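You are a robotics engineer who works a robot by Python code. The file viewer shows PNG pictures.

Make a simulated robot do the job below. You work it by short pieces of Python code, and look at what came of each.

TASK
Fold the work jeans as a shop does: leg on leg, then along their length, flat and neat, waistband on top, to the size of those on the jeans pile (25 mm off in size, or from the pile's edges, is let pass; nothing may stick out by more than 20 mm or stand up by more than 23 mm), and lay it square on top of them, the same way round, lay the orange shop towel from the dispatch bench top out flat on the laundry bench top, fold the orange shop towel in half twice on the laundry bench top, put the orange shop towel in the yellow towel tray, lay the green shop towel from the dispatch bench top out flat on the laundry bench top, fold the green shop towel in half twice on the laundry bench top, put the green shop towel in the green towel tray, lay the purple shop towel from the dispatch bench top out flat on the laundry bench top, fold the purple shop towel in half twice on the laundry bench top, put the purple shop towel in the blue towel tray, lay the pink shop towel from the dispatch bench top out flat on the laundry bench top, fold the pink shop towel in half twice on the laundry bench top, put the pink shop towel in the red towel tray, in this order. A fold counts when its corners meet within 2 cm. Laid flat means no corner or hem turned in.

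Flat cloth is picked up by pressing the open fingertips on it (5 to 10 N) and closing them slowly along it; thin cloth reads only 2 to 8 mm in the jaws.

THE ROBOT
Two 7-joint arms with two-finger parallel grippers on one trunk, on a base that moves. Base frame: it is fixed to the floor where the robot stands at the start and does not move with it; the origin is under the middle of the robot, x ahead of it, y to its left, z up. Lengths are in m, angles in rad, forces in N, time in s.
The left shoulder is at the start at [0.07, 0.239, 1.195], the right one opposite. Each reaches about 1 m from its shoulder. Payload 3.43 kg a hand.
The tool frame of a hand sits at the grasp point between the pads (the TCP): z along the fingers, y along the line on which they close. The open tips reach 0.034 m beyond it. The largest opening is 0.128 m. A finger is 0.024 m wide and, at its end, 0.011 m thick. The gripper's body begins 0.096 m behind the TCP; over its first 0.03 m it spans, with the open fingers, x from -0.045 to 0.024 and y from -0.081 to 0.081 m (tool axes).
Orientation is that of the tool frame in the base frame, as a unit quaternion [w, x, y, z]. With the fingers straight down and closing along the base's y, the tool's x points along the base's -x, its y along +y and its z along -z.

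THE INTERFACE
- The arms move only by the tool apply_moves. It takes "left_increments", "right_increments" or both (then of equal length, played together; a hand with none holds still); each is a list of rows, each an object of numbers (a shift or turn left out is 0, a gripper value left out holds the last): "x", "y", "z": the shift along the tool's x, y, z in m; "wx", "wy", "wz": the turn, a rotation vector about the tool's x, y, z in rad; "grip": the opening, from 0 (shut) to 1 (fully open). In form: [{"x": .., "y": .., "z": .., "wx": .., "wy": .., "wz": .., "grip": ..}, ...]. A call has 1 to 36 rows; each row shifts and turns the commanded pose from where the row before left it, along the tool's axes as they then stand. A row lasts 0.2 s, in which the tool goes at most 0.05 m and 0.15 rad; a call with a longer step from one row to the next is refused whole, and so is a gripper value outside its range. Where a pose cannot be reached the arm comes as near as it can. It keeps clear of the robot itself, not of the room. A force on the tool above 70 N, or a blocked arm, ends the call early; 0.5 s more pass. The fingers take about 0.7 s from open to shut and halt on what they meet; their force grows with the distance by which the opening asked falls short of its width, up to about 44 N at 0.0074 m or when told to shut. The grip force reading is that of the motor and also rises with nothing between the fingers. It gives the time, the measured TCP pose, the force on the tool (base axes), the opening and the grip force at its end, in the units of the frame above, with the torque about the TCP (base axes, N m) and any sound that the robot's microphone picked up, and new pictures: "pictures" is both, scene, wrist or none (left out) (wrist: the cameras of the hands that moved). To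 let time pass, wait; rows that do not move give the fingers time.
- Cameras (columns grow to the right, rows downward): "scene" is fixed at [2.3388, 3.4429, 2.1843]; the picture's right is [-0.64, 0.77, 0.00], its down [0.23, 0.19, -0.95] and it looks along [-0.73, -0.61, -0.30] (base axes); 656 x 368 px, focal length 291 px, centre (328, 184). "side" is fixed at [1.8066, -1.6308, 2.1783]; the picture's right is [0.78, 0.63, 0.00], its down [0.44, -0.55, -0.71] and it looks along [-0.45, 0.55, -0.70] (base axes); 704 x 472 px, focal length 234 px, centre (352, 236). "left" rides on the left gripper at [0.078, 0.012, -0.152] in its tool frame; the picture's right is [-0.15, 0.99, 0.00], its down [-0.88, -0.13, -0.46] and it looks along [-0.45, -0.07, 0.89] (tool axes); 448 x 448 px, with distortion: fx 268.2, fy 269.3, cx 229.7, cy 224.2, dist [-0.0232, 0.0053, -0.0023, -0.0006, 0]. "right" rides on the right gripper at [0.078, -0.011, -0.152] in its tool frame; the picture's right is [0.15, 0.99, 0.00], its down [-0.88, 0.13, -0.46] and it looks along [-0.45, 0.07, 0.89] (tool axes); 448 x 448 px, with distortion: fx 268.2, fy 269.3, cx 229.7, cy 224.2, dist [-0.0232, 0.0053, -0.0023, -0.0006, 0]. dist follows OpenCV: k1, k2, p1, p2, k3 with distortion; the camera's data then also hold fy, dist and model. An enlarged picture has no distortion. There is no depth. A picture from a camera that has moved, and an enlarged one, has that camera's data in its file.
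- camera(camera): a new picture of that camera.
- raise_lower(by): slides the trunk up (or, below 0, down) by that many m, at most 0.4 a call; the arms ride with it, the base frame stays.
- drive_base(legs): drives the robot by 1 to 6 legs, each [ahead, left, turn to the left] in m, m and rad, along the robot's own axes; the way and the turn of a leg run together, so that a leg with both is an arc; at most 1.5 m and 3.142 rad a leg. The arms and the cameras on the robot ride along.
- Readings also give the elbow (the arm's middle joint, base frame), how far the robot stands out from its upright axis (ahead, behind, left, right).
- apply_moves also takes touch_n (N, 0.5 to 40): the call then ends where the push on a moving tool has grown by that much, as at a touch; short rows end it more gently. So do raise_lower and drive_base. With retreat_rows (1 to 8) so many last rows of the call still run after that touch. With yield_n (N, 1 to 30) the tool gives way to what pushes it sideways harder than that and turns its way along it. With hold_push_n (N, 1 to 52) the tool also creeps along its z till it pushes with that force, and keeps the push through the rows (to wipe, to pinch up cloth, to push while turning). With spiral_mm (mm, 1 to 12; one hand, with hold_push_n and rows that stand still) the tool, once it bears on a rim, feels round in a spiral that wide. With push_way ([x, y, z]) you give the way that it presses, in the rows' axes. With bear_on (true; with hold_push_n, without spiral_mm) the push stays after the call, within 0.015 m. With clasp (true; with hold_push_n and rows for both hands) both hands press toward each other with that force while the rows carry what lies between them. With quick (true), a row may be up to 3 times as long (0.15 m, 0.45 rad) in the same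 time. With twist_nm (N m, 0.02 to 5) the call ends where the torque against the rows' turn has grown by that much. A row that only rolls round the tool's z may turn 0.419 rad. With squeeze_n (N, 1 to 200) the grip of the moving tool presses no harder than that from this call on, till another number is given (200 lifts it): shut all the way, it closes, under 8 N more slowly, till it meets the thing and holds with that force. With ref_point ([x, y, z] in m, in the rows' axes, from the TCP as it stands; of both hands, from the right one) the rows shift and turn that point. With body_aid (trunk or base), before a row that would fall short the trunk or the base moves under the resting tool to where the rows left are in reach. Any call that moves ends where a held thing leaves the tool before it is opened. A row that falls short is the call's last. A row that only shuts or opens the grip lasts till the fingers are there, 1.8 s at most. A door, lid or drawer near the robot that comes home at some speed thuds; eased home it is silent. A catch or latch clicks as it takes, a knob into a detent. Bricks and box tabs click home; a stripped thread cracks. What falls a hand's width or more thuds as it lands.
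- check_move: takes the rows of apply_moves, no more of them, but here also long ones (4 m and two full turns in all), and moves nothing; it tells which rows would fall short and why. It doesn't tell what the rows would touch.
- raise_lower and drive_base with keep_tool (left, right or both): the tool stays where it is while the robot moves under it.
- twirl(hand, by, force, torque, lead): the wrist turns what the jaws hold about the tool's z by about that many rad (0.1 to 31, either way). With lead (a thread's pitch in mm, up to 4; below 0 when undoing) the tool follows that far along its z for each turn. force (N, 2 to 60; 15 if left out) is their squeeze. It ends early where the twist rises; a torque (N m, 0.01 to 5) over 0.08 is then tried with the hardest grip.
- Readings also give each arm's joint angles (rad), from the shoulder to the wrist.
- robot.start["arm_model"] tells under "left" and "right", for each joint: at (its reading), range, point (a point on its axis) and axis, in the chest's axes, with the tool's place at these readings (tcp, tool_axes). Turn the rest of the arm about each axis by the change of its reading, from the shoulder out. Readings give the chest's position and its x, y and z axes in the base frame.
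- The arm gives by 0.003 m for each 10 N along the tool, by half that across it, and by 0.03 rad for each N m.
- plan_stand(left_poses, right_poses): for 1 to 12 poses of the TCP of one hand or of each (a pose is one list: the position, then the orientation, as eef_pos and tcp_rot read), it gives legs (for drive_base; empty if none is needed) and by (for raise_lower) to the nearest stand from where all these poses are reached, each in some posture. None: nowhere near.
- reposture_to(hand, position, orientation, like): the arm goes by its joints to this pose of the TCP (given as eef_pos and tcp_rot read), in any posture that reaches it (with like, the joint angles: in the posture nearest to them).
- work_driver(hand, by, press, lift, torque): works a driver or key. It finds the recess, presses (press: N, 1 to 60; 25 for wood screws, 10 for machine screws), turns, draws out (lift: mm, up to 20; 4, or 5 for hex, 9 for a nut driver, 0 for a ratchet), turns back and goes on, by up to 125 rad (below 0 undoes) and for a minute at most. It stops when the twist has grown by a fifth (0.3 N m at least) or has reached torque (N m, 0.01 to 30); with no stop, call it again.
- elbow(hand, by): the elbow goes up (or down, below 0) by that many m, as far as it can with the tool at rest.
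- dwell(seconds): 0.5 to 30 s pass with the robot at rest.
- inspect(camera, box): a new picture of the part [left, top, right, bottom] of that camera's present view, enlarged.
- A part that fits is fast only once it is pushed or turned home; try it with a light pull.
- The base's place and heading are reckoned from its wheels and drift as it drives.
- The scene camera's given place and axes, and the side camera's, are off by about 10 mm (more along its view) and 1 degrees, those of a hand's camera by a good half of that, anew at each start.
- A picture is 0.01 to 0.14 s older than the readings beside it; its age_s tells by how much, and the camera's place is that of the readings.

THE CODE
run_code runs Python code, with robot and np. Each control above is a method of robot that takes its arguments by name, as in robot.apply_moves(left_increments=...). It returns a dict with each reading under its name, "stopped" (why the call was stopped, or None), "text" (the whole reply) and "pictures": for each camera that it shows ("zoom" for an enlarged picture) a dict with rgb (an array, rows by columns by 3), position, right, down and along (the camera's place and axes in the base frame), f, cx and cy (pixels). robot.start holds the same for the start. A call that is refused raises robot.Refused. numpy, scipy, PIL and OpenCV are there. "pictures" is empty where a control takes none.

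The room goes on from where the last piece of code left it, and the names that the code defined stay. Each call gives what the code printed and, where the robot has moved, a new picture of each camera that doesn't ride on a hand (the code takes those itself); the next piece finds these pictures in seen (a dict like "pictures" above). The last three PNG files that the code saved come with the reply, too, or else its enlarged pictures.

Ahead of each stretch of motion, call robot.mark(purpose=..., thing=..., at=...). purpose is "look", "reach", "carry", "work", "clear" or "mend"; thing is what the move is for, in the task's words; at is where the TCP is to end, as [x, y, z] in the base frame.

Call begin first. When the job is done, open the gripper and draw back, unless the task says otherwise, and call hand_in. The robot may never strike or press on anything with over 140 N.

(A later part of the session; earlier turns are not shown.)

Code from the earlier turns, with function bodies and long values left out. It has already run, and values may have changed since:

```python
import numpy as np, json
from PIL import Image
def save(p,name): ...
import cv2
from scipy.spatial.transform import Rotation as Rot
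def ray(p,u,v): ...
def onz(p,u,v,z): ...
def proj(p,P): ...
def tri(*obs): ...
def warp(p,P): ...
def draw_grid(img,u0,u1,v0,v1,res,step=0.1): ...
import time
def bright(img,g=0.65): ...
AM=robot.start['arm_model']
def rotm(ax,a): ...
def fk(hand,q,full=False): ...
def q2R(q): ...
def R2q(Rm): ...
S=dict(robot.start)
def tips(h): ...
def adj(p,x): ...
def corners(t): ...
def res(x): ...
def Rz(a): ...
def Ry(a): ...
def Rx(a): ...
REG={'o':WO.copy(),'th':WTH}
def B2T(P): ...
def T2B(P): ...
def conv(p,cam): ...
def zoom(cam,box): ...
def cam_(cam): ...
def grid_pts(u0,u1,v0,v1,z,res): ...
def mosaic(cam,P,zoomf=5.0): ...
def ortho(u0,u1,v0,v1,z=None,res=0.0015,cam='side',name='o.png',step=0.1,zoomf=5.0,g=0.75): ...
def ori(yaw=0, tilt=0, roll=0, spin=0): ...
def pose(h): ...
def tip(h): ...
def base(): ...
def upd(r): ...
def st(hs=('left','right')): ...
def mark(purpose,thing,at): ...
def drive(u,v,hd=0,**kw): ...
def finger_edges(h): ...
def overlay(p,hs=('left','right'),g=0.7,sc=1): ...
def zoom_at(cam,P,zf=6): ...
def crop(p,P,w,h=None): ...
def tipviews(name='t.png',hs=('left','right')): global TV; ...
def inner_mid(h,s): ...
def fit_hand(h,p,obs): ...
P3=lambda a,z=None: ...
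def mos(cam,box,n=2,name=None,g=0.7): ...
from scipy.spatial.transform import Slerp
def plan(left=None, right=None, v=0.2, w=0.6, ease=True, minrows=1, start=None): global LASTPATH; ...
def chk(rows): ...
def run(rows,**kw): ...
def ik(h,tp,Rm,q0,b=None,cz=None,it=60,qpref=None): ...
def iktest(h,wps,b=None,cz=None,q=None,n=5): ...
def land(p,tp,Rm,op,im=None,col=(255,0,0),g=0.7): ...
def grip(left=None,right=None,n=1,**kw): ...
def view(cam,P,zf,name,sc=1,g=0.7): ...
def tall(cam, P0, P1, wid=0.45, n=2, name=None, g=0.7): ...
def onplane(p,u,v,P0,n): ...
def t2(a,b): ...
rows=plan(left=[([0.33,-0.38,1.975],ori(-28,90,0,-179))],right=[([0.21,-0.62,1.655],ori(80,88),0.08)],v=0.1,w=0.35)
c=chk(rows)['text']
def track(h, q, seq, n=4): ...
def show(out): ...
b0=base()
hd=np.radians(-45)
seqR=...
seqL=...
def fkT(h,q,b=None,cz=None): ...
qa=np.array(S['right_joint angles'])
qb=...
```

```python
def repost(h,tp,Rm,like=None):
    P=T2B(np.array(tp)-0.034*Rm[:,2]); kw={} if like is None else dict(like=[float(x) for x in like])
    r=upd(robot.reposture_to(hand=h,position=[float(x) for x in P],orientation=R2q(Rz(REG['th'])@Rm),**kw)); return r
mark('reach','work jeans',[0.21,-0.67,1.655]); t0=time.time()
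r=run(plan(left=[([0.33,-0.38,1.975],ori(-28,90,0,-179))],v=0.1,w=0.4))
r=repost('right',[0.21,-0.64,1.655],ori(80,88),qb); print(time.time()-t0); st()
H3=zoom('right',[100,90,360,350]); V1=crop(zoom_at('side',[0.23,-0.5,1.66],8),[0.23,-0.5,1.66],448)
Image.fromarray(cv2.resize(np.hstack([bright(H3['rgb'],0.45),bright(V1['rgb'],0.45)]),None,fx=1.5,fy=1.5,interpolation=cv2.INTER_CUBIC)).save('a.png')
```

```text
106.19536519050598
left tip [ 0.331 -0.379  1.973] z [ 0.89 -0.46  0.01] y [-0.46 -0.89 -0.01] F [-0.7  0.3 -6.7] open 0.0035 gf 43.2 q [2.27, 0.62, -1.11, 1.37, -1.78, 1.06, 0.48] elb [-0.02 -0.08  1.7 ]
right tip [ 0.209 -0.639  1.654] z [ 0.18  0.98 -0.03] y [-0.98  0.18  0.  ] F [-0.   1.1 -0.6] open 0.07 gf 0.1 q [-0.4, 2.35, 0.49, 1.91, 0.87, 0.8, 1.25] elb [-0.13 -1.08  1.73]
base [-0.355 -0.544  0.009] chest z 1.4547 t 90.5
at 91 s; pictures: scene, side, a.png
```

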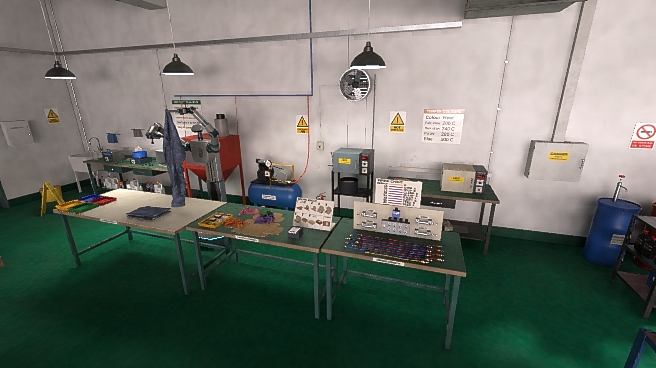

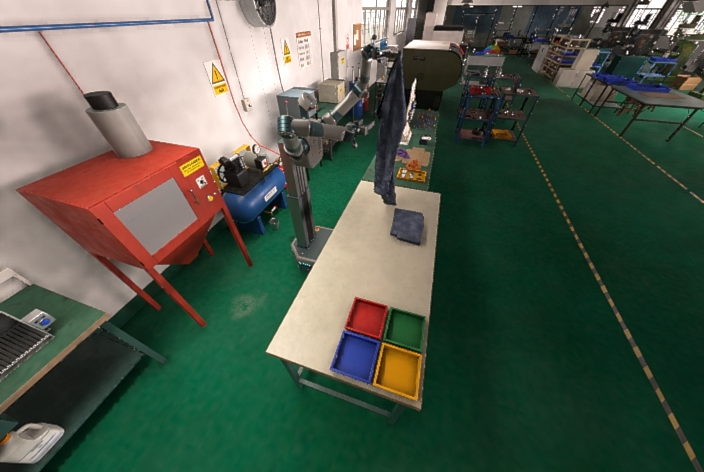

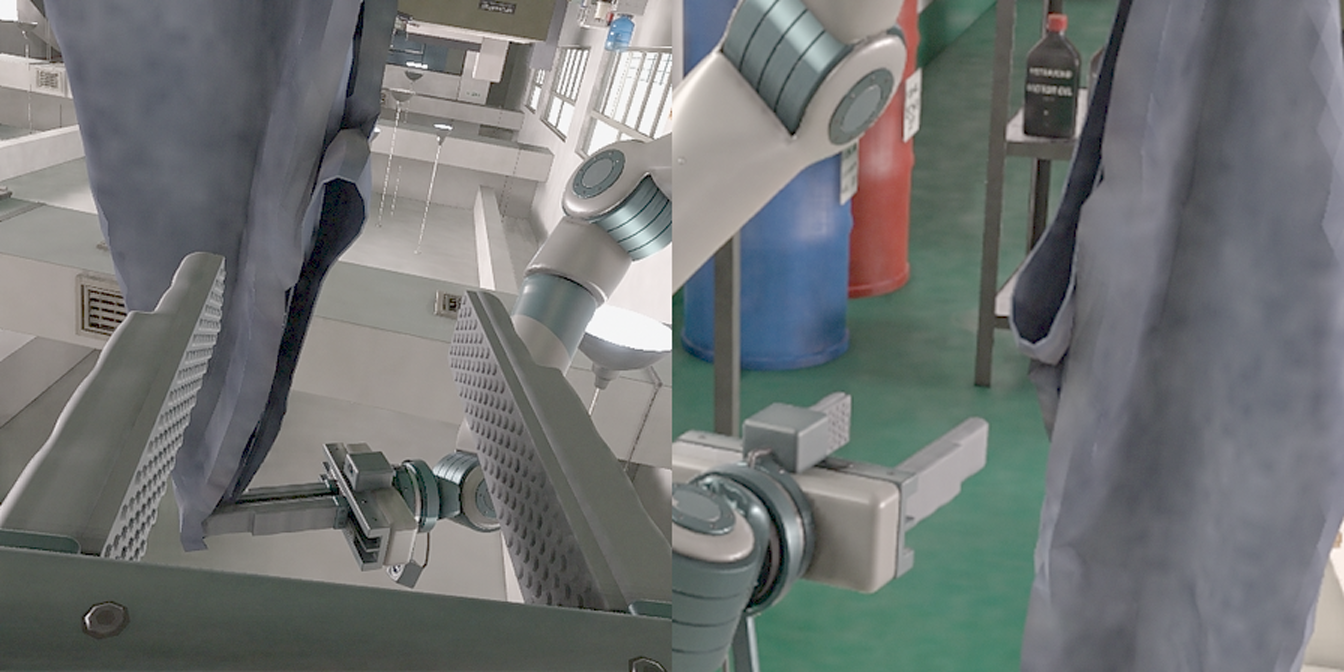

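```python
def t2(a,b,s=1.5): 
    X,e=tri((H3,a[0]/s,a[1]/s),(V1,(b[0]-448*s)/s,b[1]/s)); return np.round(X,3),e[0],round(np.linalg.norm(X-tip('left')),3)
print(t2((328,182),(1040,345)),t2((356,181),(1020,338)),t2((365,215),(1013,312)))
print('hip',t2((290,288),(1082,208)),t2((308,208),(1078,290)))
H3=zoom('right',[190,110,280,200]); V1=crop(zoom_at('side',[0.21,-0.47,1.66],18),[0.21,-0.47,1.66],448)
Image.fromarray(cv2.resize(np.hstack([bright(H3['rgb'],0.45),bright(V1['rgb'],0.45)]),None,fx=1.5,fy=1.5,interpolation=cv2.INTER_CUBIC)).save('a.png')
show(track('right',S['right_joint angles'],seqR))
```

```text
(array([ 0.243, -0.479,  1.651]), 0.0009, np.float64(0.348)) (array([ 0.229, -0.469,  1.65 ]), 0.0003, np.float64(0.35)) (array([ 0.223, -0.471,  1.666]), 0.0022, np.float64(0.339))
hip (array([ 0.259, -0.461,  1.719]), 0.0003, np.float64(0.277)) (array([ 0.257, -0.449,  1.673]), 0.001, np.float64(0.316))
   [-0.49  2.33  0.62  1.9   0.81  0.72  1.29] err 0.000 0.00 margin 0.24 elb [-0.12 -1.08  1.72]
   [-0.8   2.54  1.07  1.88  0.98  0.35  1.15] err 0.003 0.00 margin 0.03 elb [-0.01 -1.    1.7 ]
   [0.33 2.54 0.38 1.78 0.44 0.45 2.39] err 0.015 0.04 margin 0.03 elb [-0.37 -1.01  1.81]
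   [-0.21  2.54  0.76  1.49  0.17  0.22  2.55] err 0.128 0.21 margin 0.03 elb [-0.57 -1.29  1.81]
   [-0.07  2.54  0.84  2.13  0.91 -0.16  2.07] err 0.159 0.38 margin 0.03 elb [-0.61 -1.25  1.82]
   [-0.9   2.54  1.45  2.17  1.59 -1.02  1.35] err 0.209 0.47 margin 0.03 elb [-0.43 -0.97  1.43]
   [-1.12  2.54  1.19  2.17  1.45 -1.01  1.6 ] err 0.391 0.88 margin 0.03 elb [-0.4  -0.61  1.35]
at 92 s; pictures: a.png
```

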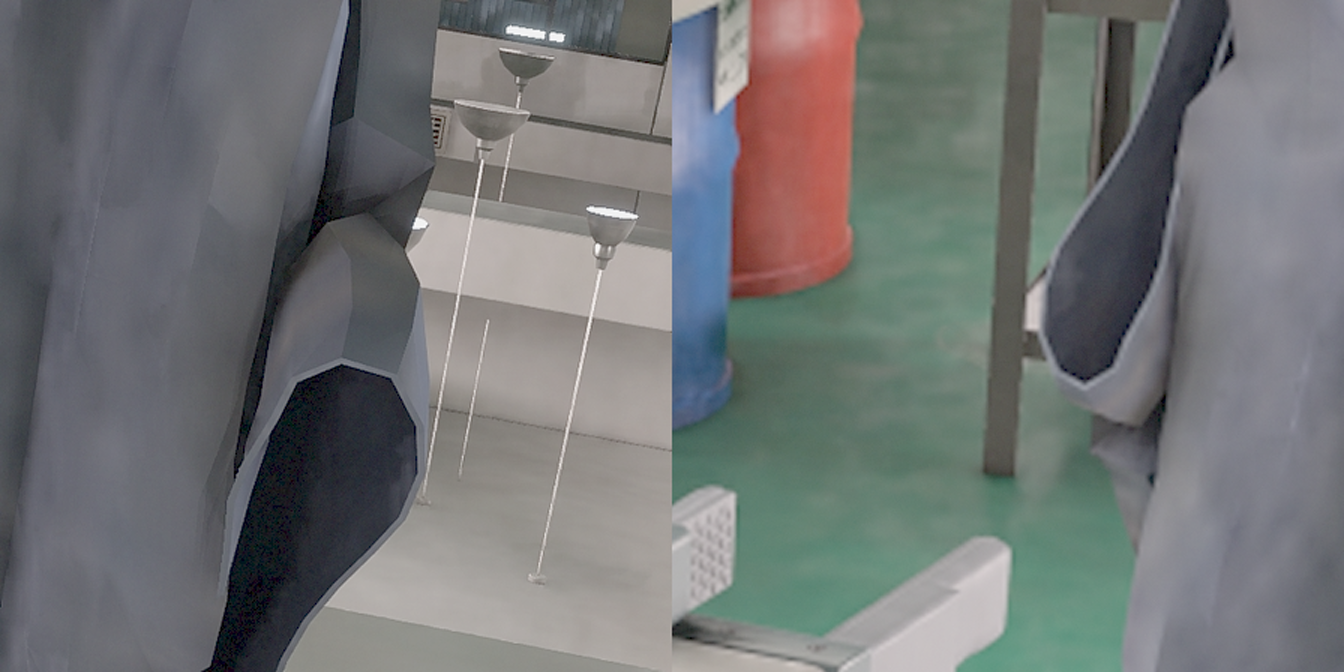

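```python
qa=np.array(S['right_joint angles']); rng=np.random.default_rng(0)
def dev(h,qa,qb):
    pts=[fkT(h,qa+s*(qb-qa)) for s in np.linspace(0,1,13)]
    T=np.array([t-0.034*a[:,2] for t,a,_ in pts]); A,B=T[0],T[-1]; d=B-A
    s=np.clip((T-A)@d/(d@d+1e-9),0,1); return np.linalg.norm(T-(A+s[:,None]*d),axis=1).max(),min(A[2],B[2])-T[:,2].min(),T
res_=[]
for tp,Rm in (([0.21,-0.64,1.655],ori(80,88)),([0.2,-0.7,1.655],ori(80,88))):
    for k in range(40):
        q0=np.array([1.4,0.8,-0.6,1.9,0,0,0])+rng.normal(size=7)*[0.6,0.3,0.7,0,1.7,1,1.5]
        q,ep,er,el=ik('right',tp,Rm,q0,it=40)
        if ep<0.002 and er<0.01 and q[1]<1.5:
            d,sk,T=dev('right',qa,q); res_.append((d,sk,tp[1],q,el,T[:,1].max()))
res_.sort(key=lambda a:a[0])
for a in res_[:14]: print(round(a[0],2),round(a[1],2),a[2],np.round(a[3],2),np.round(a[4],2),round(a[5],2))
```

```text
0.19 0.03 -0.7 [ 1.25  0.88 -0.41  1.85 -0.92  1.05  2.79] [-0.01 -1.1   1.4 ] -0.67
0.19 0.03 -0.7 [ 1.31  0.96 -0.55  1.85 -0.82  0.97  2.71] [-0.02 -1.12  1.42] -0.67
0.2 0.04 -0.7 [ 1.2   0.79 -0.27  1.85 -1.03  1.16  2.87] [ 0.02 -1.07  1.37] -0.67
0.2 0.02 -0.7 [ 1.48  1.06 -0.83  1.85 -0.63  0.86  2.55] [-0.05 -1.14  1.46] -0.67
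0.21 0.02 -0.7 [ 1.51  1.08 -0.88  1.85 -0.59  0.84  2.52] [-0.06 -1.14  1.46] -0.67
0.21 0.02 -0.7 [ 1.52  1.08 -0.9   1.85 -0.58  0.84  2.51] [-0.06 -1.14  1.47] -0.67
0.22 0.02 -0.7 [ 1.78  1.14 -1.26  1.85 -0.35  0.76  2.31] [-0.08 -1.16  1.51] -0.67
0.22 0.02 -0.7 [ 1.78  1.14 -1.26  1.85 -0.35  0.76  2.3 ] [-0.08 -1.16  1.51] -0.67
0.24 0.02 -0.7 [ 1.97  1.16 -1.51  1.85 -0.2   0.74  2.17] [-0.1  -1.16  1.54] -0.67
0.25 0.02 -0.7 [ 2.16  1.15 -1.76  1.85 -0.04  0.72  2.03] [-0.11 -1.16  1.56] -0.67
0.25 0.02 -0.7 [ 2.19  1.15 -1.8   1.85 -0.02  0.72  2.01] [-0.11 -1.16  1.57] -0.67
0.26 0.02 -0.7 [ 2.26  1.14 -1.89  1.85  0.04  0.72  1.95] [-0.12 -1.16  1.58] -0.67
0.26 0.02 -0.7 [ 2.28  1.14 -1.92  1.85  0.07  0.73  1.93] [-0.12 -1.16  1.58] -0.67
0.26 0.02 -0.7 [ 2.35  1.13 -2.01  1.85  0.13  0.73  1.88] [-0.12 -1.15  1.59] -0.67
at 92 s; pictures: none, as the robot has not moved
```

```python
qb=ik('right',[0.215,-0.58,1.655],ori(80,88),[1.39,0.84,-0.66,1.9,2.15,-0.85,-0.3])[0]; print(qb)
print(dev('right',qa,qb)[:2]); print(np.round(dev('right',qa,qb)[2],2))
for s in (0.55,0.62,0.7,0.8):
    qm=qa+s*(qb-qa); print(s,np.round(qm,2),np.round(dev('right',qa,qm)[:2],3),np.round(dev('right',qm,qb)[:2],3),np.round(fkT('right',qm)[0],2))
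```

```text
[ 1.42414621  0.76916947 -0.72338589  1.91184592  2.06026207 -0.79556177
 -0.23032365]
(np.float64(0.378790130798879), np.float64(0.025926246249100338))
[[ 0.2  -0.67  1.66]
 [ 0.22 -0.76  1.71]
 [ 0.23 -0.85  1.74]
 [ 0.23 -0.93  1.75]
 [ 0.23 -0.99  1.74]
 [ 0.24 -1.03  1.71]
 [ 0.26 -1.04  1.68]
 [ 0.28 -1.02  1.65]
 [ 0.3  -0.97  1.63]
 [ 0.31 -0.89  1.63]
 [ 0.3  -0.8   1.64]
 [ 0.26 -0.7   1.65]
 [ 0.21 -0.61  1.66]]
0.55 [ 0.6   1.48 -0.18  1.91  1.53 -0.08  0.44] [0.089 0.   ] [0.066 0.026] [ 0.3  -1.02  1.68]
0.62 [ 0.73  1.37 -0.26  1.91  1.61 -0.19  0.33] [0.109 0.   ] [0.05  0.013] [ 0.32 -0.99  1.65]
0.7 [ 0.88  1.24 -0.36  1.91  1.7  -0.32  0.21] [0.14 0.  ] [0.033 0.001] [ 0.33 -0.92  1.64]
0.8 [ 1.06  1.09 -0.48  1.91  1.82 -0.48  0.07] [0.222 0.003] [0.016 0.   ] [ 0.33 -0.81  1.64]
at 92 s; pictures: none, as the robot has not moved
```

```python
mark('reach','work jeans',[0.21,-0.61,1.655]); t0=time.time()
qm=qa+0.68*(qb-qa); tm,Am,_=fkT('right',qm); Am=Rot.from_matrix(Am).as_matrix()
r=repost('right',tm,Am,qm); st(['right'])
if S['right_joint angles'][1]<1.57:
    r=repost('right',[0.215,-0.58,1.655],ori(80,88),qb); st(['right'])
print(time.time()-t0)
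H3=zoom('right',[150,110,300,260]); V1=crop(zoom_at('side',[0.22,-0.48,1.66],14),[0.22,-0.48,1.66],448)
Image.fromarray(cv2.resize(np.hstack([overlay(H3,['right'],0.45),overlay(V1,['right'],0.45)]),None,fx=1.5,fy=1.5,interpolation=cv2.INTER_CUBIC)).save('a.png')
```

```text
Traceback (most recent call last):
  File "code39", line 4, in <module>
    r=repost('right',tm,Am,qm); st(['right'])
  File "code35", line 4, in repost
    r=upd(robot.reposture_to(hand=h,position=[float(x) for x in P],orientation=R2q(Rz(REG['th'])@Rm),**kw)); return r
          ~~~~~~~~~~~~~~~~~~^^^^^^^^^^^^^^^^^^^^^^^^^^^^^^^^^^^^^^^^^^^^^^^^^^^^^^^^^^^^^^^^^^^^^^^^^^^^^^
Refused: it found no way there; nothing moved
at 92 s; pictures: scene, side
```

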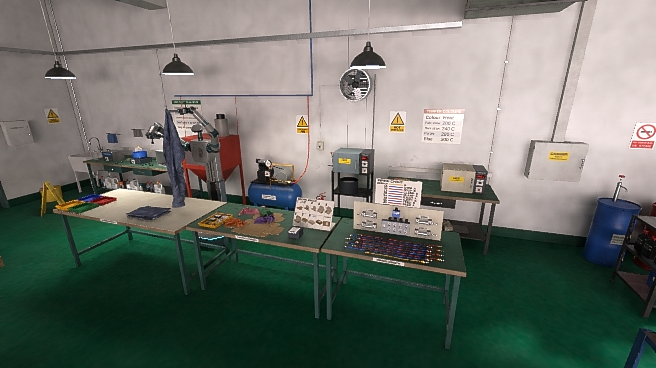

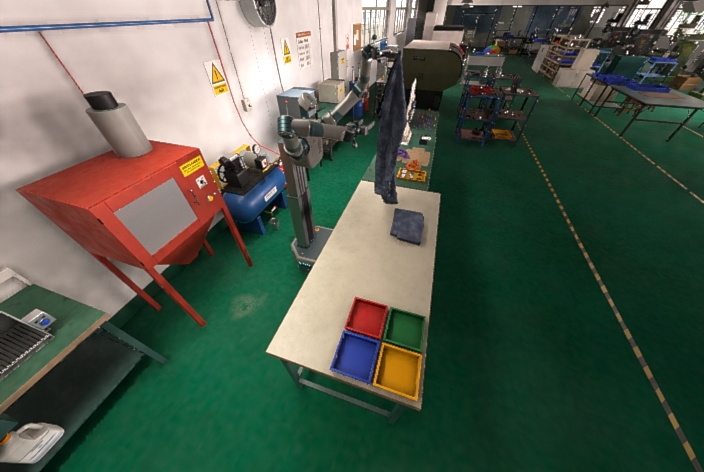

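```python
done=False
for s in (0.75,0.62,0.72,0.58,0.78):
    qm=qa+s*(qb-qa); qm[5]=min(qm[5],-0.45)
    tm,Am,_=fkT('right',qm); Am=Rot.from_matrix(Am).as_matrix()
    print(s,np.round(qm,2),np.round(tm,2),np.round(dev('right',qa,qm)[:2],2))
    try:
        r=repost('right',tm,Am,qm); st(['right']); done=True; break
    except robot.Refused as e: print(e)
```

```text
0.75 [ 0.97  1.17 -0.42  1.91  1.76 -0.45  0.14] [ 0.33 -0.86  1.62] [0.18 0.  ]
it found no way there; nothing moved
0.62 [ 0.73  1.37 -0.26  1.91  1.61 -0.45  0.33] [ 0.33 -0.98  1.58] [0.14 0.  ]
right tip [ 0.327 -0.979  1.585] z [0.9  0.44 0.05] y [-0.43  0.83  0.34] F [-0.  -0.3  0.1] open 0.07 gf 0.2 q [-0.03, 2.09, -0.13, 1.93, 1.53, 0.41, 0.82] elb [-0.24 -1.16  1.66]
base [-0.355 -0.544  0.009] chest z 1.4559 t 94.8
at 95 s; pictures: scene, side
```

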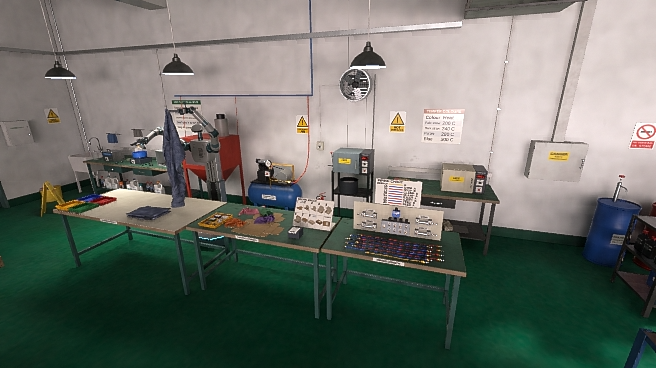

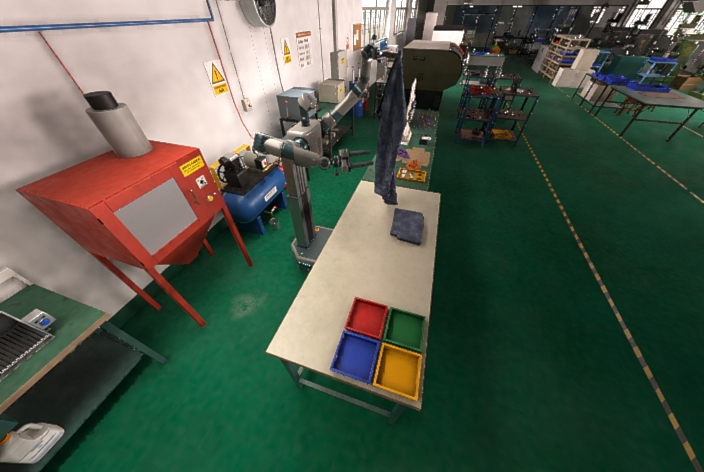

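```python
qa=np.array(S['right_joint angles'])
def sols(h,tp,Rm,n=30,b=None,cz=None):
    rg=np.array(AM[h]['range']); out=[]
    for k in range(n):
        q0=rng.uniform(rg[:,0]*0.8,rg[:,1]*0.8); q,ep,er,el=ik(h,tp,Rm,q0,b,cz,it=35)
        if ep<0.002 and er<0.01 and not any(np.abs(q-o).max()<0.25 for o in out): out.append(q)
    return out
for tp,Rm in (([0.6,-0.7,1.6],ori(25,85)),([0.6,-0.85,1.5],ori(20,75)),([0.42,-0.75,1.25],ori(40,60)),([0.35,-0.8,1.15],ori(40,50))):
    print(tp)
    for q in sorted(sols('right',tp,Rm,40),key=lambda q:dev('right',qa,q)[0])[:8]:
        d,sk,T=dev('right',qa,q); print('  ',np.round(q,2),round(d,2),round(sk,2))
```

```text
[0.6, -0.7, 1.6]
   [ 1.28  0.08 -0.02  1.25 -2.58  1.11  2.87] 0.08 0.06
   [ 1.69  0.59 -1.31  1.25 -2.12  0.5  -2.63] 0.18 0.16
   [ 1.31  0.25 -0.31  1.25  0.72 -0.98 -0.07] 0.21 0.09
   [ 1.28  0.06  0.02  1.25  0.54 -1.13 -0.3 ] 0.21 0.07
   [ 1.5   0.51 -0.92  1.25  0.95 -0.68  0.29] 0.21 0.12
   [ 1.68  0.59 -1.29  1.25  1.02 -0.5   0.5 ] 0.22 0.14
   [ 1.33 -0.17  0.42  1.25  0.3  -1.25 -0.59] 0.23 0.04
   [ 1.96  0.59 -1.84  1.25  0.96 -0.25  0.94] 0.23 0.18
[0.6, -0.85, 1.5]
   [-0.99  2.5   0.72  1.22  0.03  0.04  2.14] 0.02 0.0
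   [-0.99  2.51  0.7   1.22  0.3   0.04  1.88] 0.03 0.0
   [-0.98  2.51  0.68  1.22  0.59  0.05  1.61] 0.03 0.0
   [-0.97  2.53  0.65  1.22  0.86  0.06  1.36] 0.04 0.0
   [-1.07  2.44  0.92  1.22  1.85 -0.12  0.19] 0.06 0.0
   [ 1.2   0.41 -0.2   1.22 -2.34  1.1   2.92] 0.08 0.03
   [ 1.21  0.15  0.23  1.22 -2.63  1.29  2.65] 0.1 0.0
   [ 1.6   0.77 -1.29  1.22 -1.85  0.56 -2.95] 0.16 0.1
[0.42, -0.75, 1.25]
   [-1.03  2.47  0.44  1.76  1.92  0.25  0.04] 0.04 0.0
   [ 1.53  0.98 -1.72  1.77 -1.87  0.37 -2.85] 0.15 0.02
   [ 0.7   0.03  0.31  1.76 -2.48  1.72  2.49] 0.16 0.0
   [ 0.68  0.1   0.23  1.77  0.73 -1.66 -0.57] 0.17 0.0
   [ 0.75  0.69 -0.46  1.76  1.12 -1.06 -0.12] 0.17 0.0
   [ 1.03  0.91 -0.98  1.76  1.23 -0.73  0.06] 0.18 0.0
   [ 1.34  0.98 -1.45  1.76  1.27 -0.49  0.19] 0.19 0.0
   [ 1.92  0.86 -2.31  1.76  0.55 -0.08  1.22] 0.19 0.01
[0.35, -0.8, 1.15]
   [ 0.47  0.26  0.18  1.86  0.8  -1.67 -0.54] 0.15 0.0
   [ 0.52  0.76 -0.37  1.86  1.1  -1.15 -0.17] 0.15 0.0
   [ 1.76  1.02 -2.22  1.86 -2.08  0.23 -2.6 ] 0.15 0.01
   [ 0.67  0.93 -0.67  1.86  1.17 -0.93 -0.05] 0.15 0.0
   [ 1.86  0.96 -2.38  1.86 -2.31  0.15 -2.31] 0.15 0.02
   [ 0.47  0.26  0.18  1.86 -2.34  1.67  2.6 ] 0.16 0.0
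   [ 0.55  0.    0.44  1.86  0.57 -1.88 -0.8 ] 0.16 0.0
   [ 0.98  1.06 -1.14  1.86  1.22 -0.68  0.08] 0.16 0.0
at 95 s; pictures: none, as the robot has not moved
```

```python
mark('mend','work jeans',[0.35,-0.8,1.15])
try:
    r=repost('right',[0.35,-0.8,1.15],ori(40,50),[0.6,0.85,-0.5,1.86,1.15,-1.05,-0.1]); st(['right'])
    rows=plan(right=[([0.26,-0.7,1.5],ori(68,78)),([0.215,-0.58,1.655],ori(80,88),0.05)],v=0.22)
    print(chk(rows)['text'])
except robot.Refused as e: print(e)
```

```text
right tip [ 0.35 -0.8   1.15] z [ 0.58  0.49 -0.64] y [-0.64  0.77  0.  ] F [ 0.1  0.5 -1.1] open 0.07 gf 0.1 q [0.59, 0.86, -0.51, 1.89, 1.13, -1.04, -0.09] elb [-0.09 -1.1   1.23]
base [-0.355 -0.544  0.009] chest z 1.4542 t 99.7
every row is in reach
at 100 s; pictures: scene, side
```

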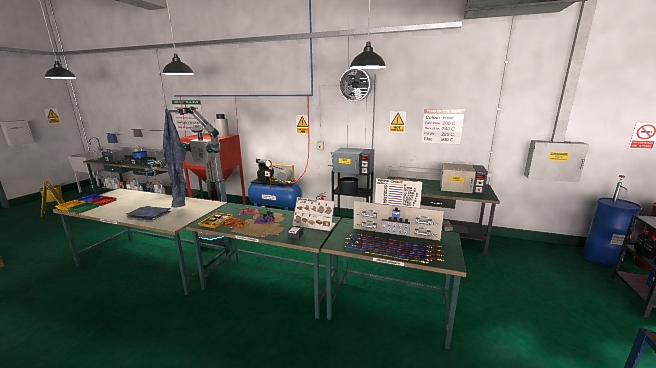

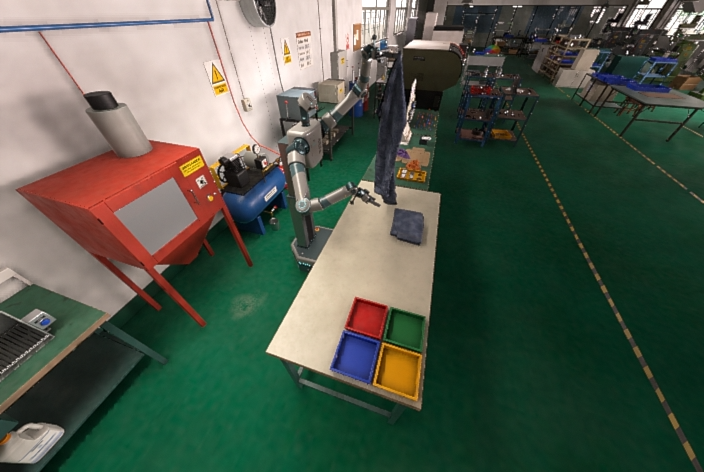

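```python
mark('reach','work jeans',[0.215,-0.57,1.655])
r=run(plan(right=[([0.26,-0.68,1.5],ori(68,78)),([0.222,-0.545,1.66],ori(80,88),0.045)],v=0.22)); st(['right'])
H3=zoom('right',[150,110,300,260]); V1=crop(zoom_at('side',[0.22,-0.48,1.66],14),[0.22,-0.48,1.66],448)
Image.fromarray(cv2.resize(np.hstack([overlay(H3,['right'],0.45),overlay(V1,['right'],0.45)]),None,fx=1.5,fy=1.5,interpolation=cv2.INTER_CUBIC)).save('a.png')
```

```text
right tip [ 0.219 -0.543  1.657] z [ 0.17  0.98 -0.04] y [-0.98  0.17 -0.  ] F [-1.  -0.6  0.5] open 0.045 gf 0.0 q [1.3, 0.49, -0.43, 1.93, 1.73, -1.06, -0.03] elb [ 0.1  -0.97  1.38]
base [-0.355 -0.544  0.009] chest z 1.4535 t 104.5
at 105 s; pictures: scene, side, a.png
```

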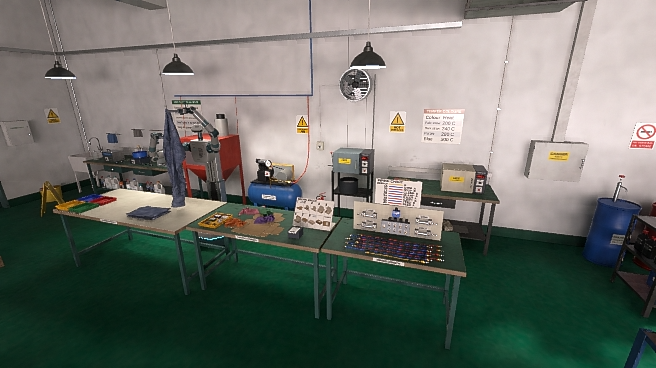

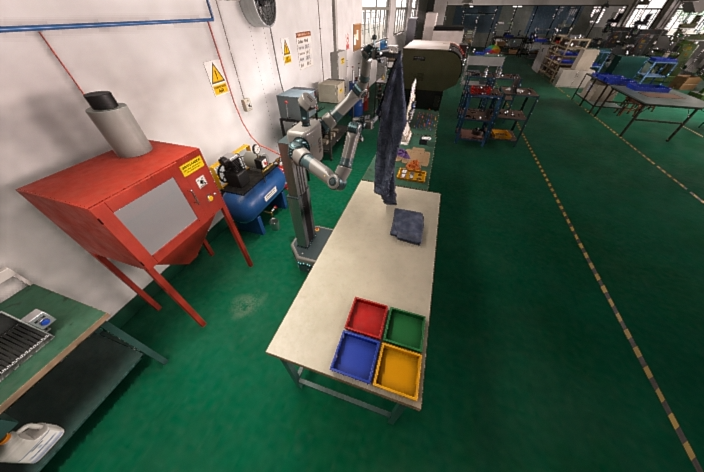

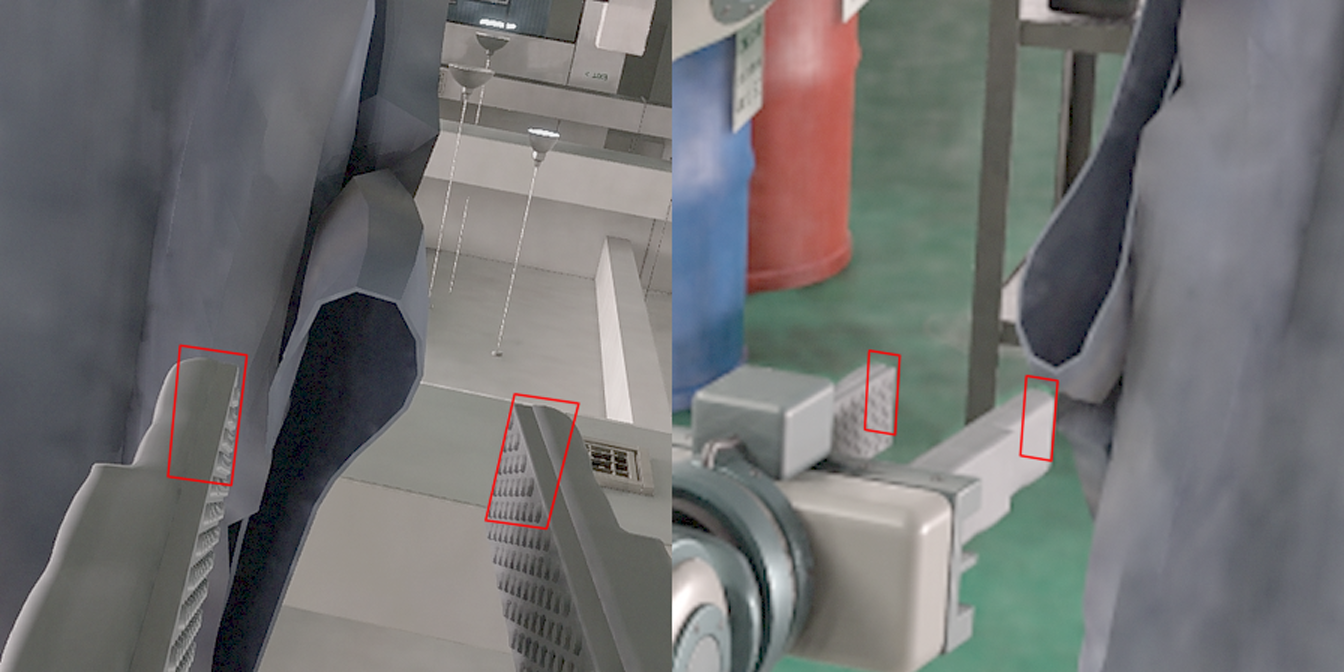

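```python
print(t2((357,292),(1058,370)),t2((420,370),(1020,315)),t2((312,320),(1085,352)),t2((268,400),(1125,255)),t2((375,172),(1100,402)))
im=land(H3,[0.232,-0.448,1.663],ori(80,88),0.04,g=0.45); im=land(H3,[0.228,-0.472,1.663],ori(80,88),0.04,im,(0,255,0))
Image.fromarray(im).save('a.png')
```

```text
(array([ 0.235, -0.473,  1.65 ]), 0.0009, np.float64(0.349)) (array([ 0.219, -0.47 ,  1.665]), 0.0019, np.float64(0.339)) (array([ 0.244, -0.476,  1.657]), 0.0012, np.float64(0.341)) (array([ 0.253, -0.462,  1.683]), 0.0002, np.float64(0.311)) (array([ 0.241, -0.433,  1.629]), 0.0018, np.float64(0.359))
at 105 s; pictures: a.png
```

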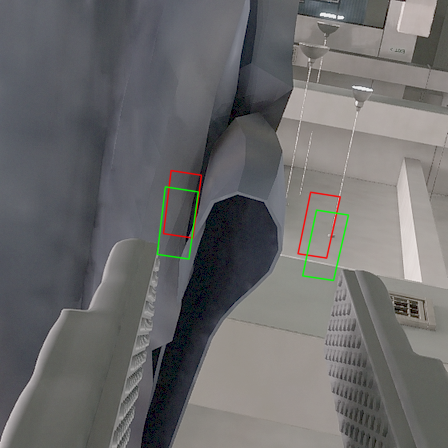

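```python
mark('reach','work jeans',[0.228,-0.477,1.659])
r=run(plan(right=[([0.234,-0.443,1.659],ori(80,88),0.042)],v=0.1)); 
A0=zoom('right',[150,110,300,260])
r=grip(right=0); st(['right'])
H3=zoom('right',[150,110,300,260]); V1=crop(zoom_at('side',[0.22,-0.48,1.66],14),[0.22,-0.48,1.66],448)
Image.fromarray(np.hstack([bright(A0['rgb'],0.45),bright(H3['rgb'],0.45),bright(V1['rgb'],0.45)])).save('a.png')
```

```text
right tip [ 0.235 -0.442  1.662] z [ 0.17  0.98 -0.03] y [-0.99  0.17  0.  ] F [0.2 0.2 1.3] open 0.0034 gf 44.5 q [1.36, 0.32, -0.56, 1.86, 1.55, -0.99, 0.05] elb [ 0.13 -0.9   1.4 ]
base [-0.355 -0.544  0.009] chest z 1.4534 t 107.6
at 108 s; pictures: scene, side, a.png
```

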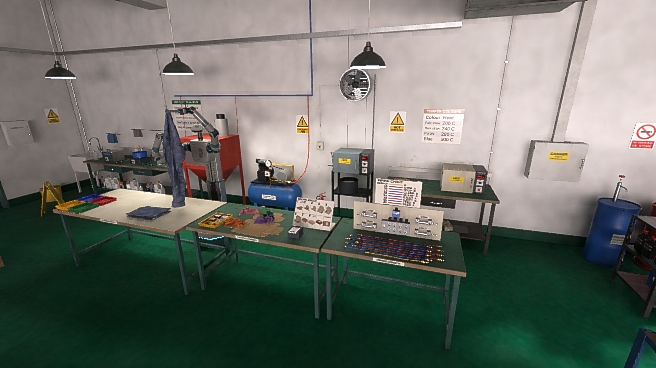

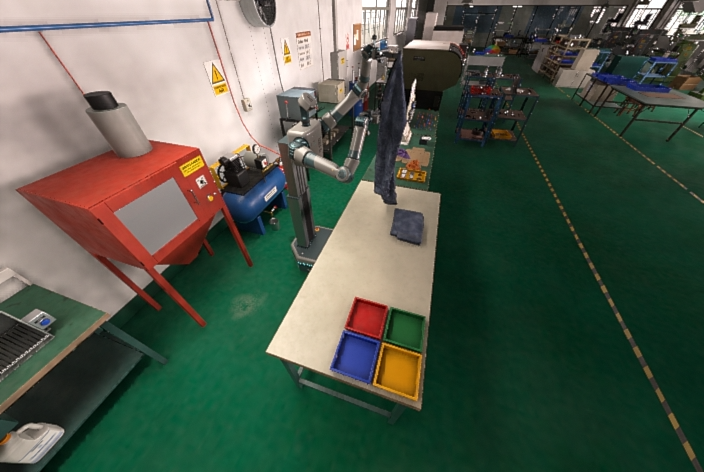

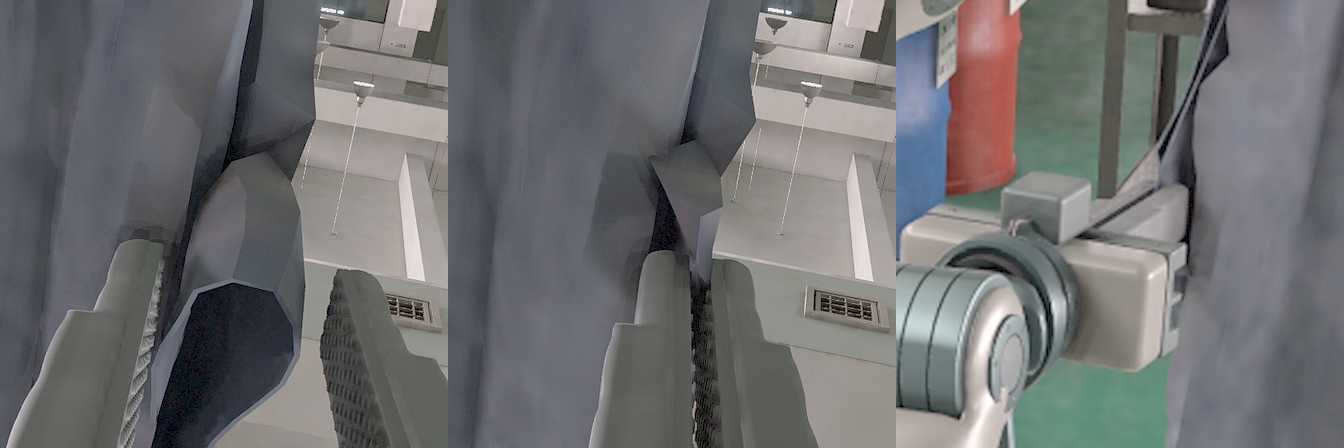

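```python
l0,r0=tip('left'),tip('right'); l1=np.array([0.469,-0.26,1.985]); d0=r0-l0; d1=np.array([-0.234,-0.234,0])
WL=[];WR=[]
for s in (0.25,0.5,0.75,1):
    l=l0+(l1-l0)*s**1.5; d=d0+(d1-d0)*s; d=d/np.linalg.norm(d)*(0.325 if s<1 else 0.33)
    WL.append((l,ori(-28+13*s,90+5*s,0,-179))); WR.append((l+d,ori(80-35*s,88+2*s)))
rows=plan(left=WL,right=WR,v=0.16); c=chk(rows)['text']; print(c)
if c.startswith('every'):
    mark('work','work jeans',WR[-1][0]); t0=time.time(); r=run(rows); print(time.time()-t0); st()
    m=(tip('left')+tip('right'))/2
    V1=tall('side',m,[m[0],m[1],0.9],0.6,name='b.png',g=0.5); V2=tall('scene',m,[m[0],m[1],0.9],0.6,name='c.png',g=0.6)
```

```text
every row is in reach
53.580894470214844
left tip [ 0.464 -0.264  1.988] z [ 0.96 -0.28  0.09] y [-0.28 -0.96 -0.01] F [-6.2 -8.1 -1.9] open 0.0038 gf 43.7 q [2.22, 0.54, -1.14, 0.95, -1.87, 0.86, 0.23] elb [ 0.01 -0.11  1.69]
right tip [ 0.241 -0.491  1.981] z [ 0.7   0.71 -0.02] y [-0.71  0.7   0.01] F [ 8.3  8.5 -4.5] open 0.0034 gf 43.7 q [2.13, 0.23, -0.66, 1.39, 1.17, -1.3, 0.54] elb [ 0.06 -0.86  1.7 ]
base [-0.355 -0.544  0.009] chest z 1.4534 t 111.8
at 113 s; pictures: scene, side, b.png, c.png
```

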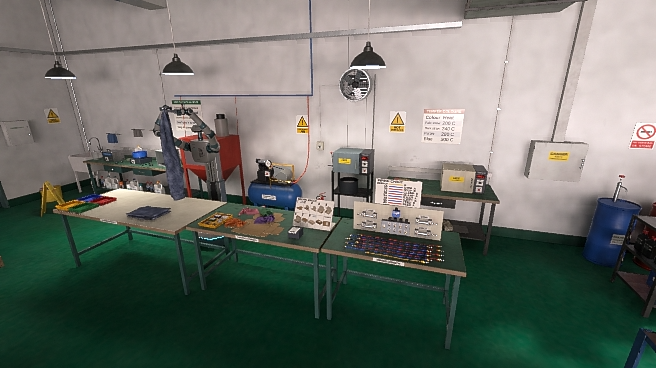

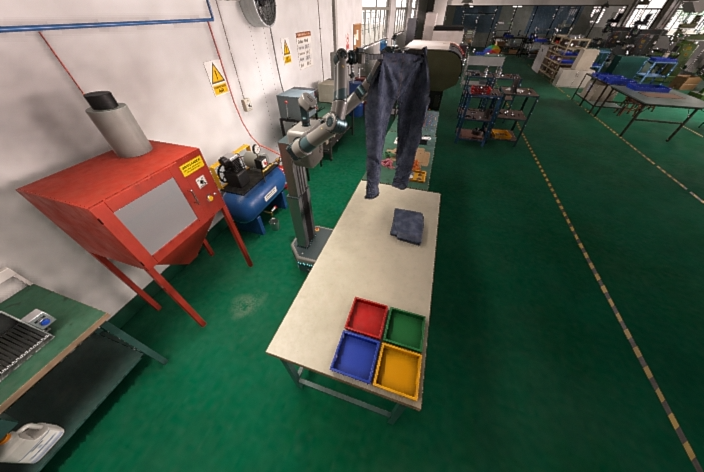

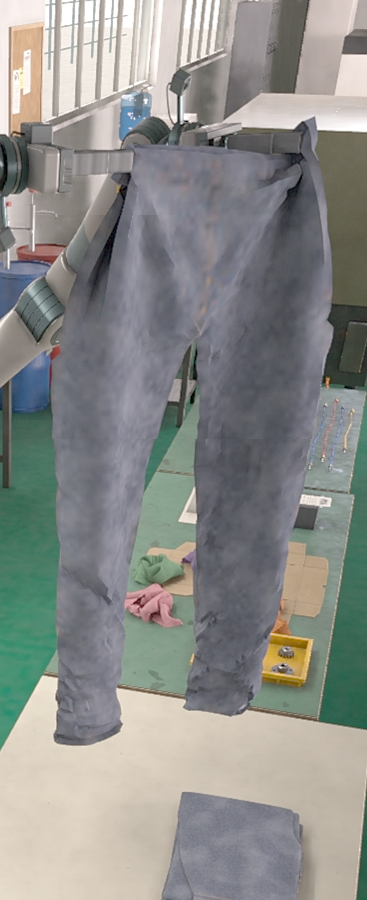

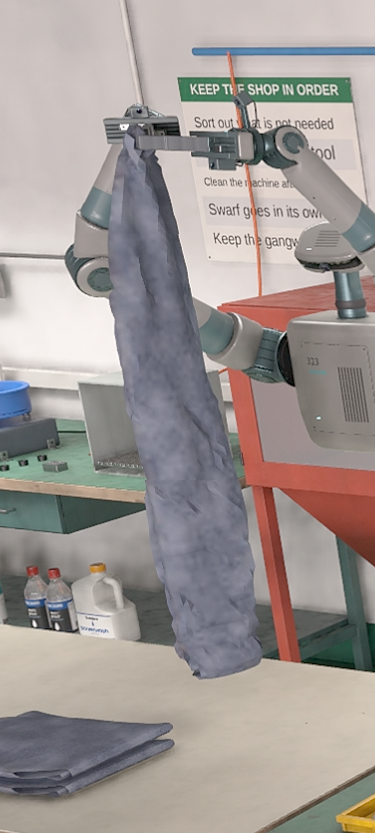

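```python
m=(tip('left')+tip('right'))/2
print(onplane(V1,88,742,m,[1,-1,0]),onplane(V1,218,712,m,[1,-1,0]),onplane(V1,197,335,m,[1,-1,0]),onplane(V2,220,675,m,[1,1,0]))
V3=tall('side',[m[0],m[1],1.3],[m[0],m[1],0.98],0.55,n=9,name='a.png',g=0.5)
V4=tall('scene',[m[0],m[1],1.3],[m[0],m[1],0.98],0.4,n=10,name='b.png',g=0.6)
```

```text
[ 0.23959762 -0.49061972  0.98058602] [ 0.48423795 -0.24597939  0.95291693] [ 0.35172531 -0.37849203  1.73784445] [ 0.36886306 -0.39412751  0.94632533]
at 117 s; pictures: a.png, b.png
```

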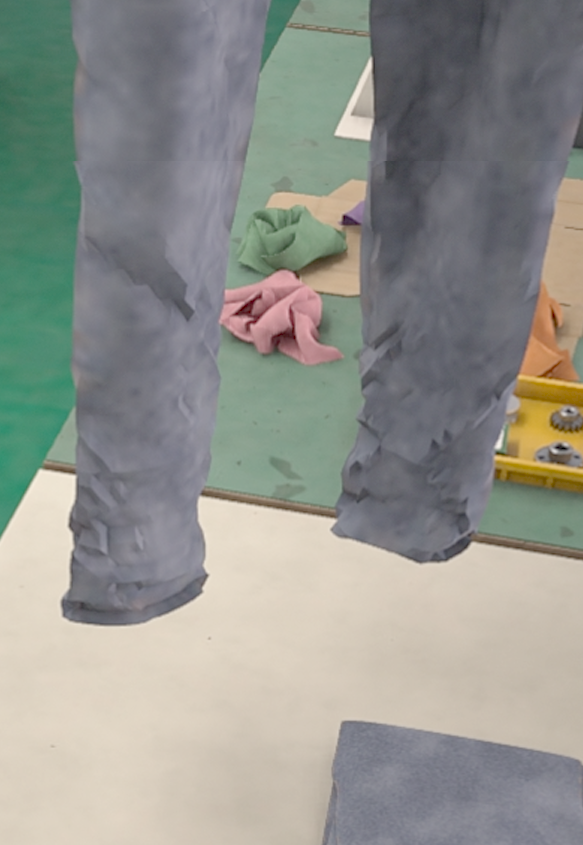

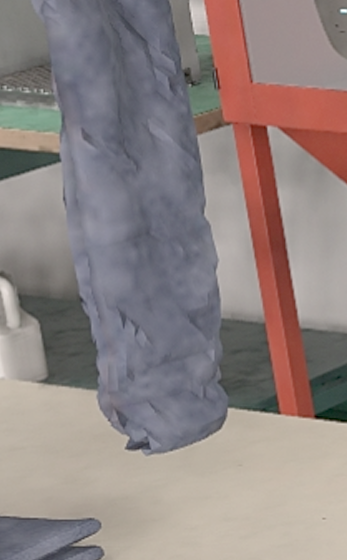

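```python
mark('carry','work jeans',[0.44,-1.3,1.985]); t0=time.time()
r=drive(-0.345,-0.95,-45); print(time.time()-t0); st()
m=(tip('left')+tip('right'))/2
V1=tall('side',m,[m[0],m[1],0.9],0.65,name='b.png',g=0.5); V2=tall('scene',m,[m[0],m[1],0.9],0.6,name='c.png',g=0.6)
```

```text
33.92102861404419
left tip [ 0.416 -1.347  1.988] z [ 0.47 -0.88  0.09] y [-0.88 -0.47 -0.02] F [-10.    0.6  -2.9] open 0.0037 gf 44.4 q [2.22, 0.54, -1.15, 0.95, -1.88, 0.87, 0.23] elb [ 0.22 -0.91  1.7 ]
right tip [ 0.098 -1.341  1.981] z [ 1.   -0.02 -0.02] y [ 0.02  1.   -0.  ] F [10.1 -0.4 -4.7] open 0.003 gf 43.6 q [2.13, 0.23, -0.66, 1.4, 1.16, -1.3, 0.54] elb [-0.29 -1.47  1.7 ]
base [-0.351 -0.951 -0.808] chest z 1.4537 t 120.7
at 122 s; pictures: scene, side, b.png, c.png
```

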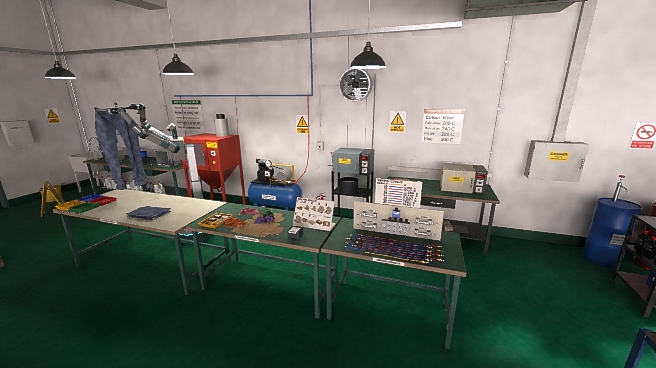

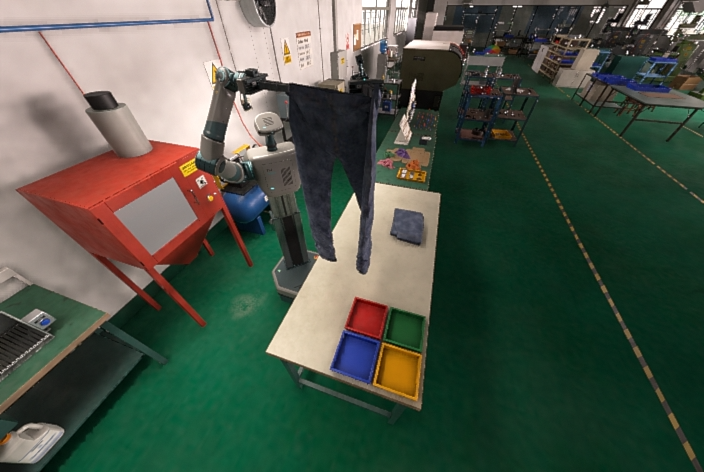

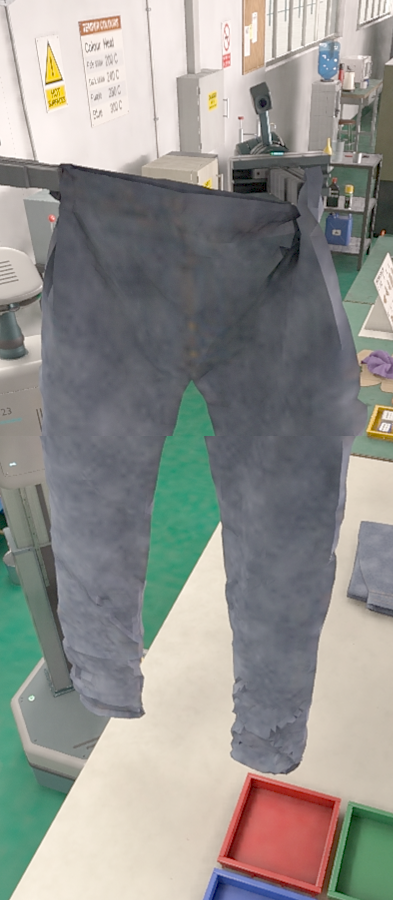

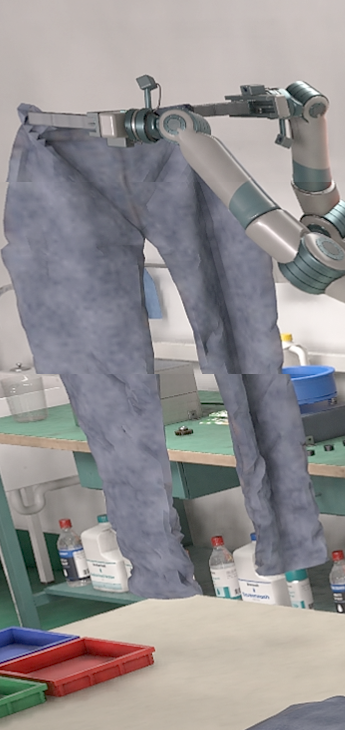

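```python
upd(robot.dwell(seconds=4))
ims=[]
for k in range(2):
    p=zoom_at('side',[0.26,-1.34,1.35],2.0); ims.append(bright(p['rgb'],0.5)[:,180:530])
q_=zoom_at('scene',[0.26,-1.34,1.4],3.5); pad=np.zeros((472,300,3),np.uint8); pad[:368]=bright(q_['rgb'],0.6)[:,180:480]
Image.fromarray(cv2.resize(np.hstack(ims+[pad]),None,fx=1.6,fy=1.6,interpolation=cv2.INTER_CUBIC)).save('a.png'); V1=p
```

```text
at 130 s; pictures: scene, side, a.png
```

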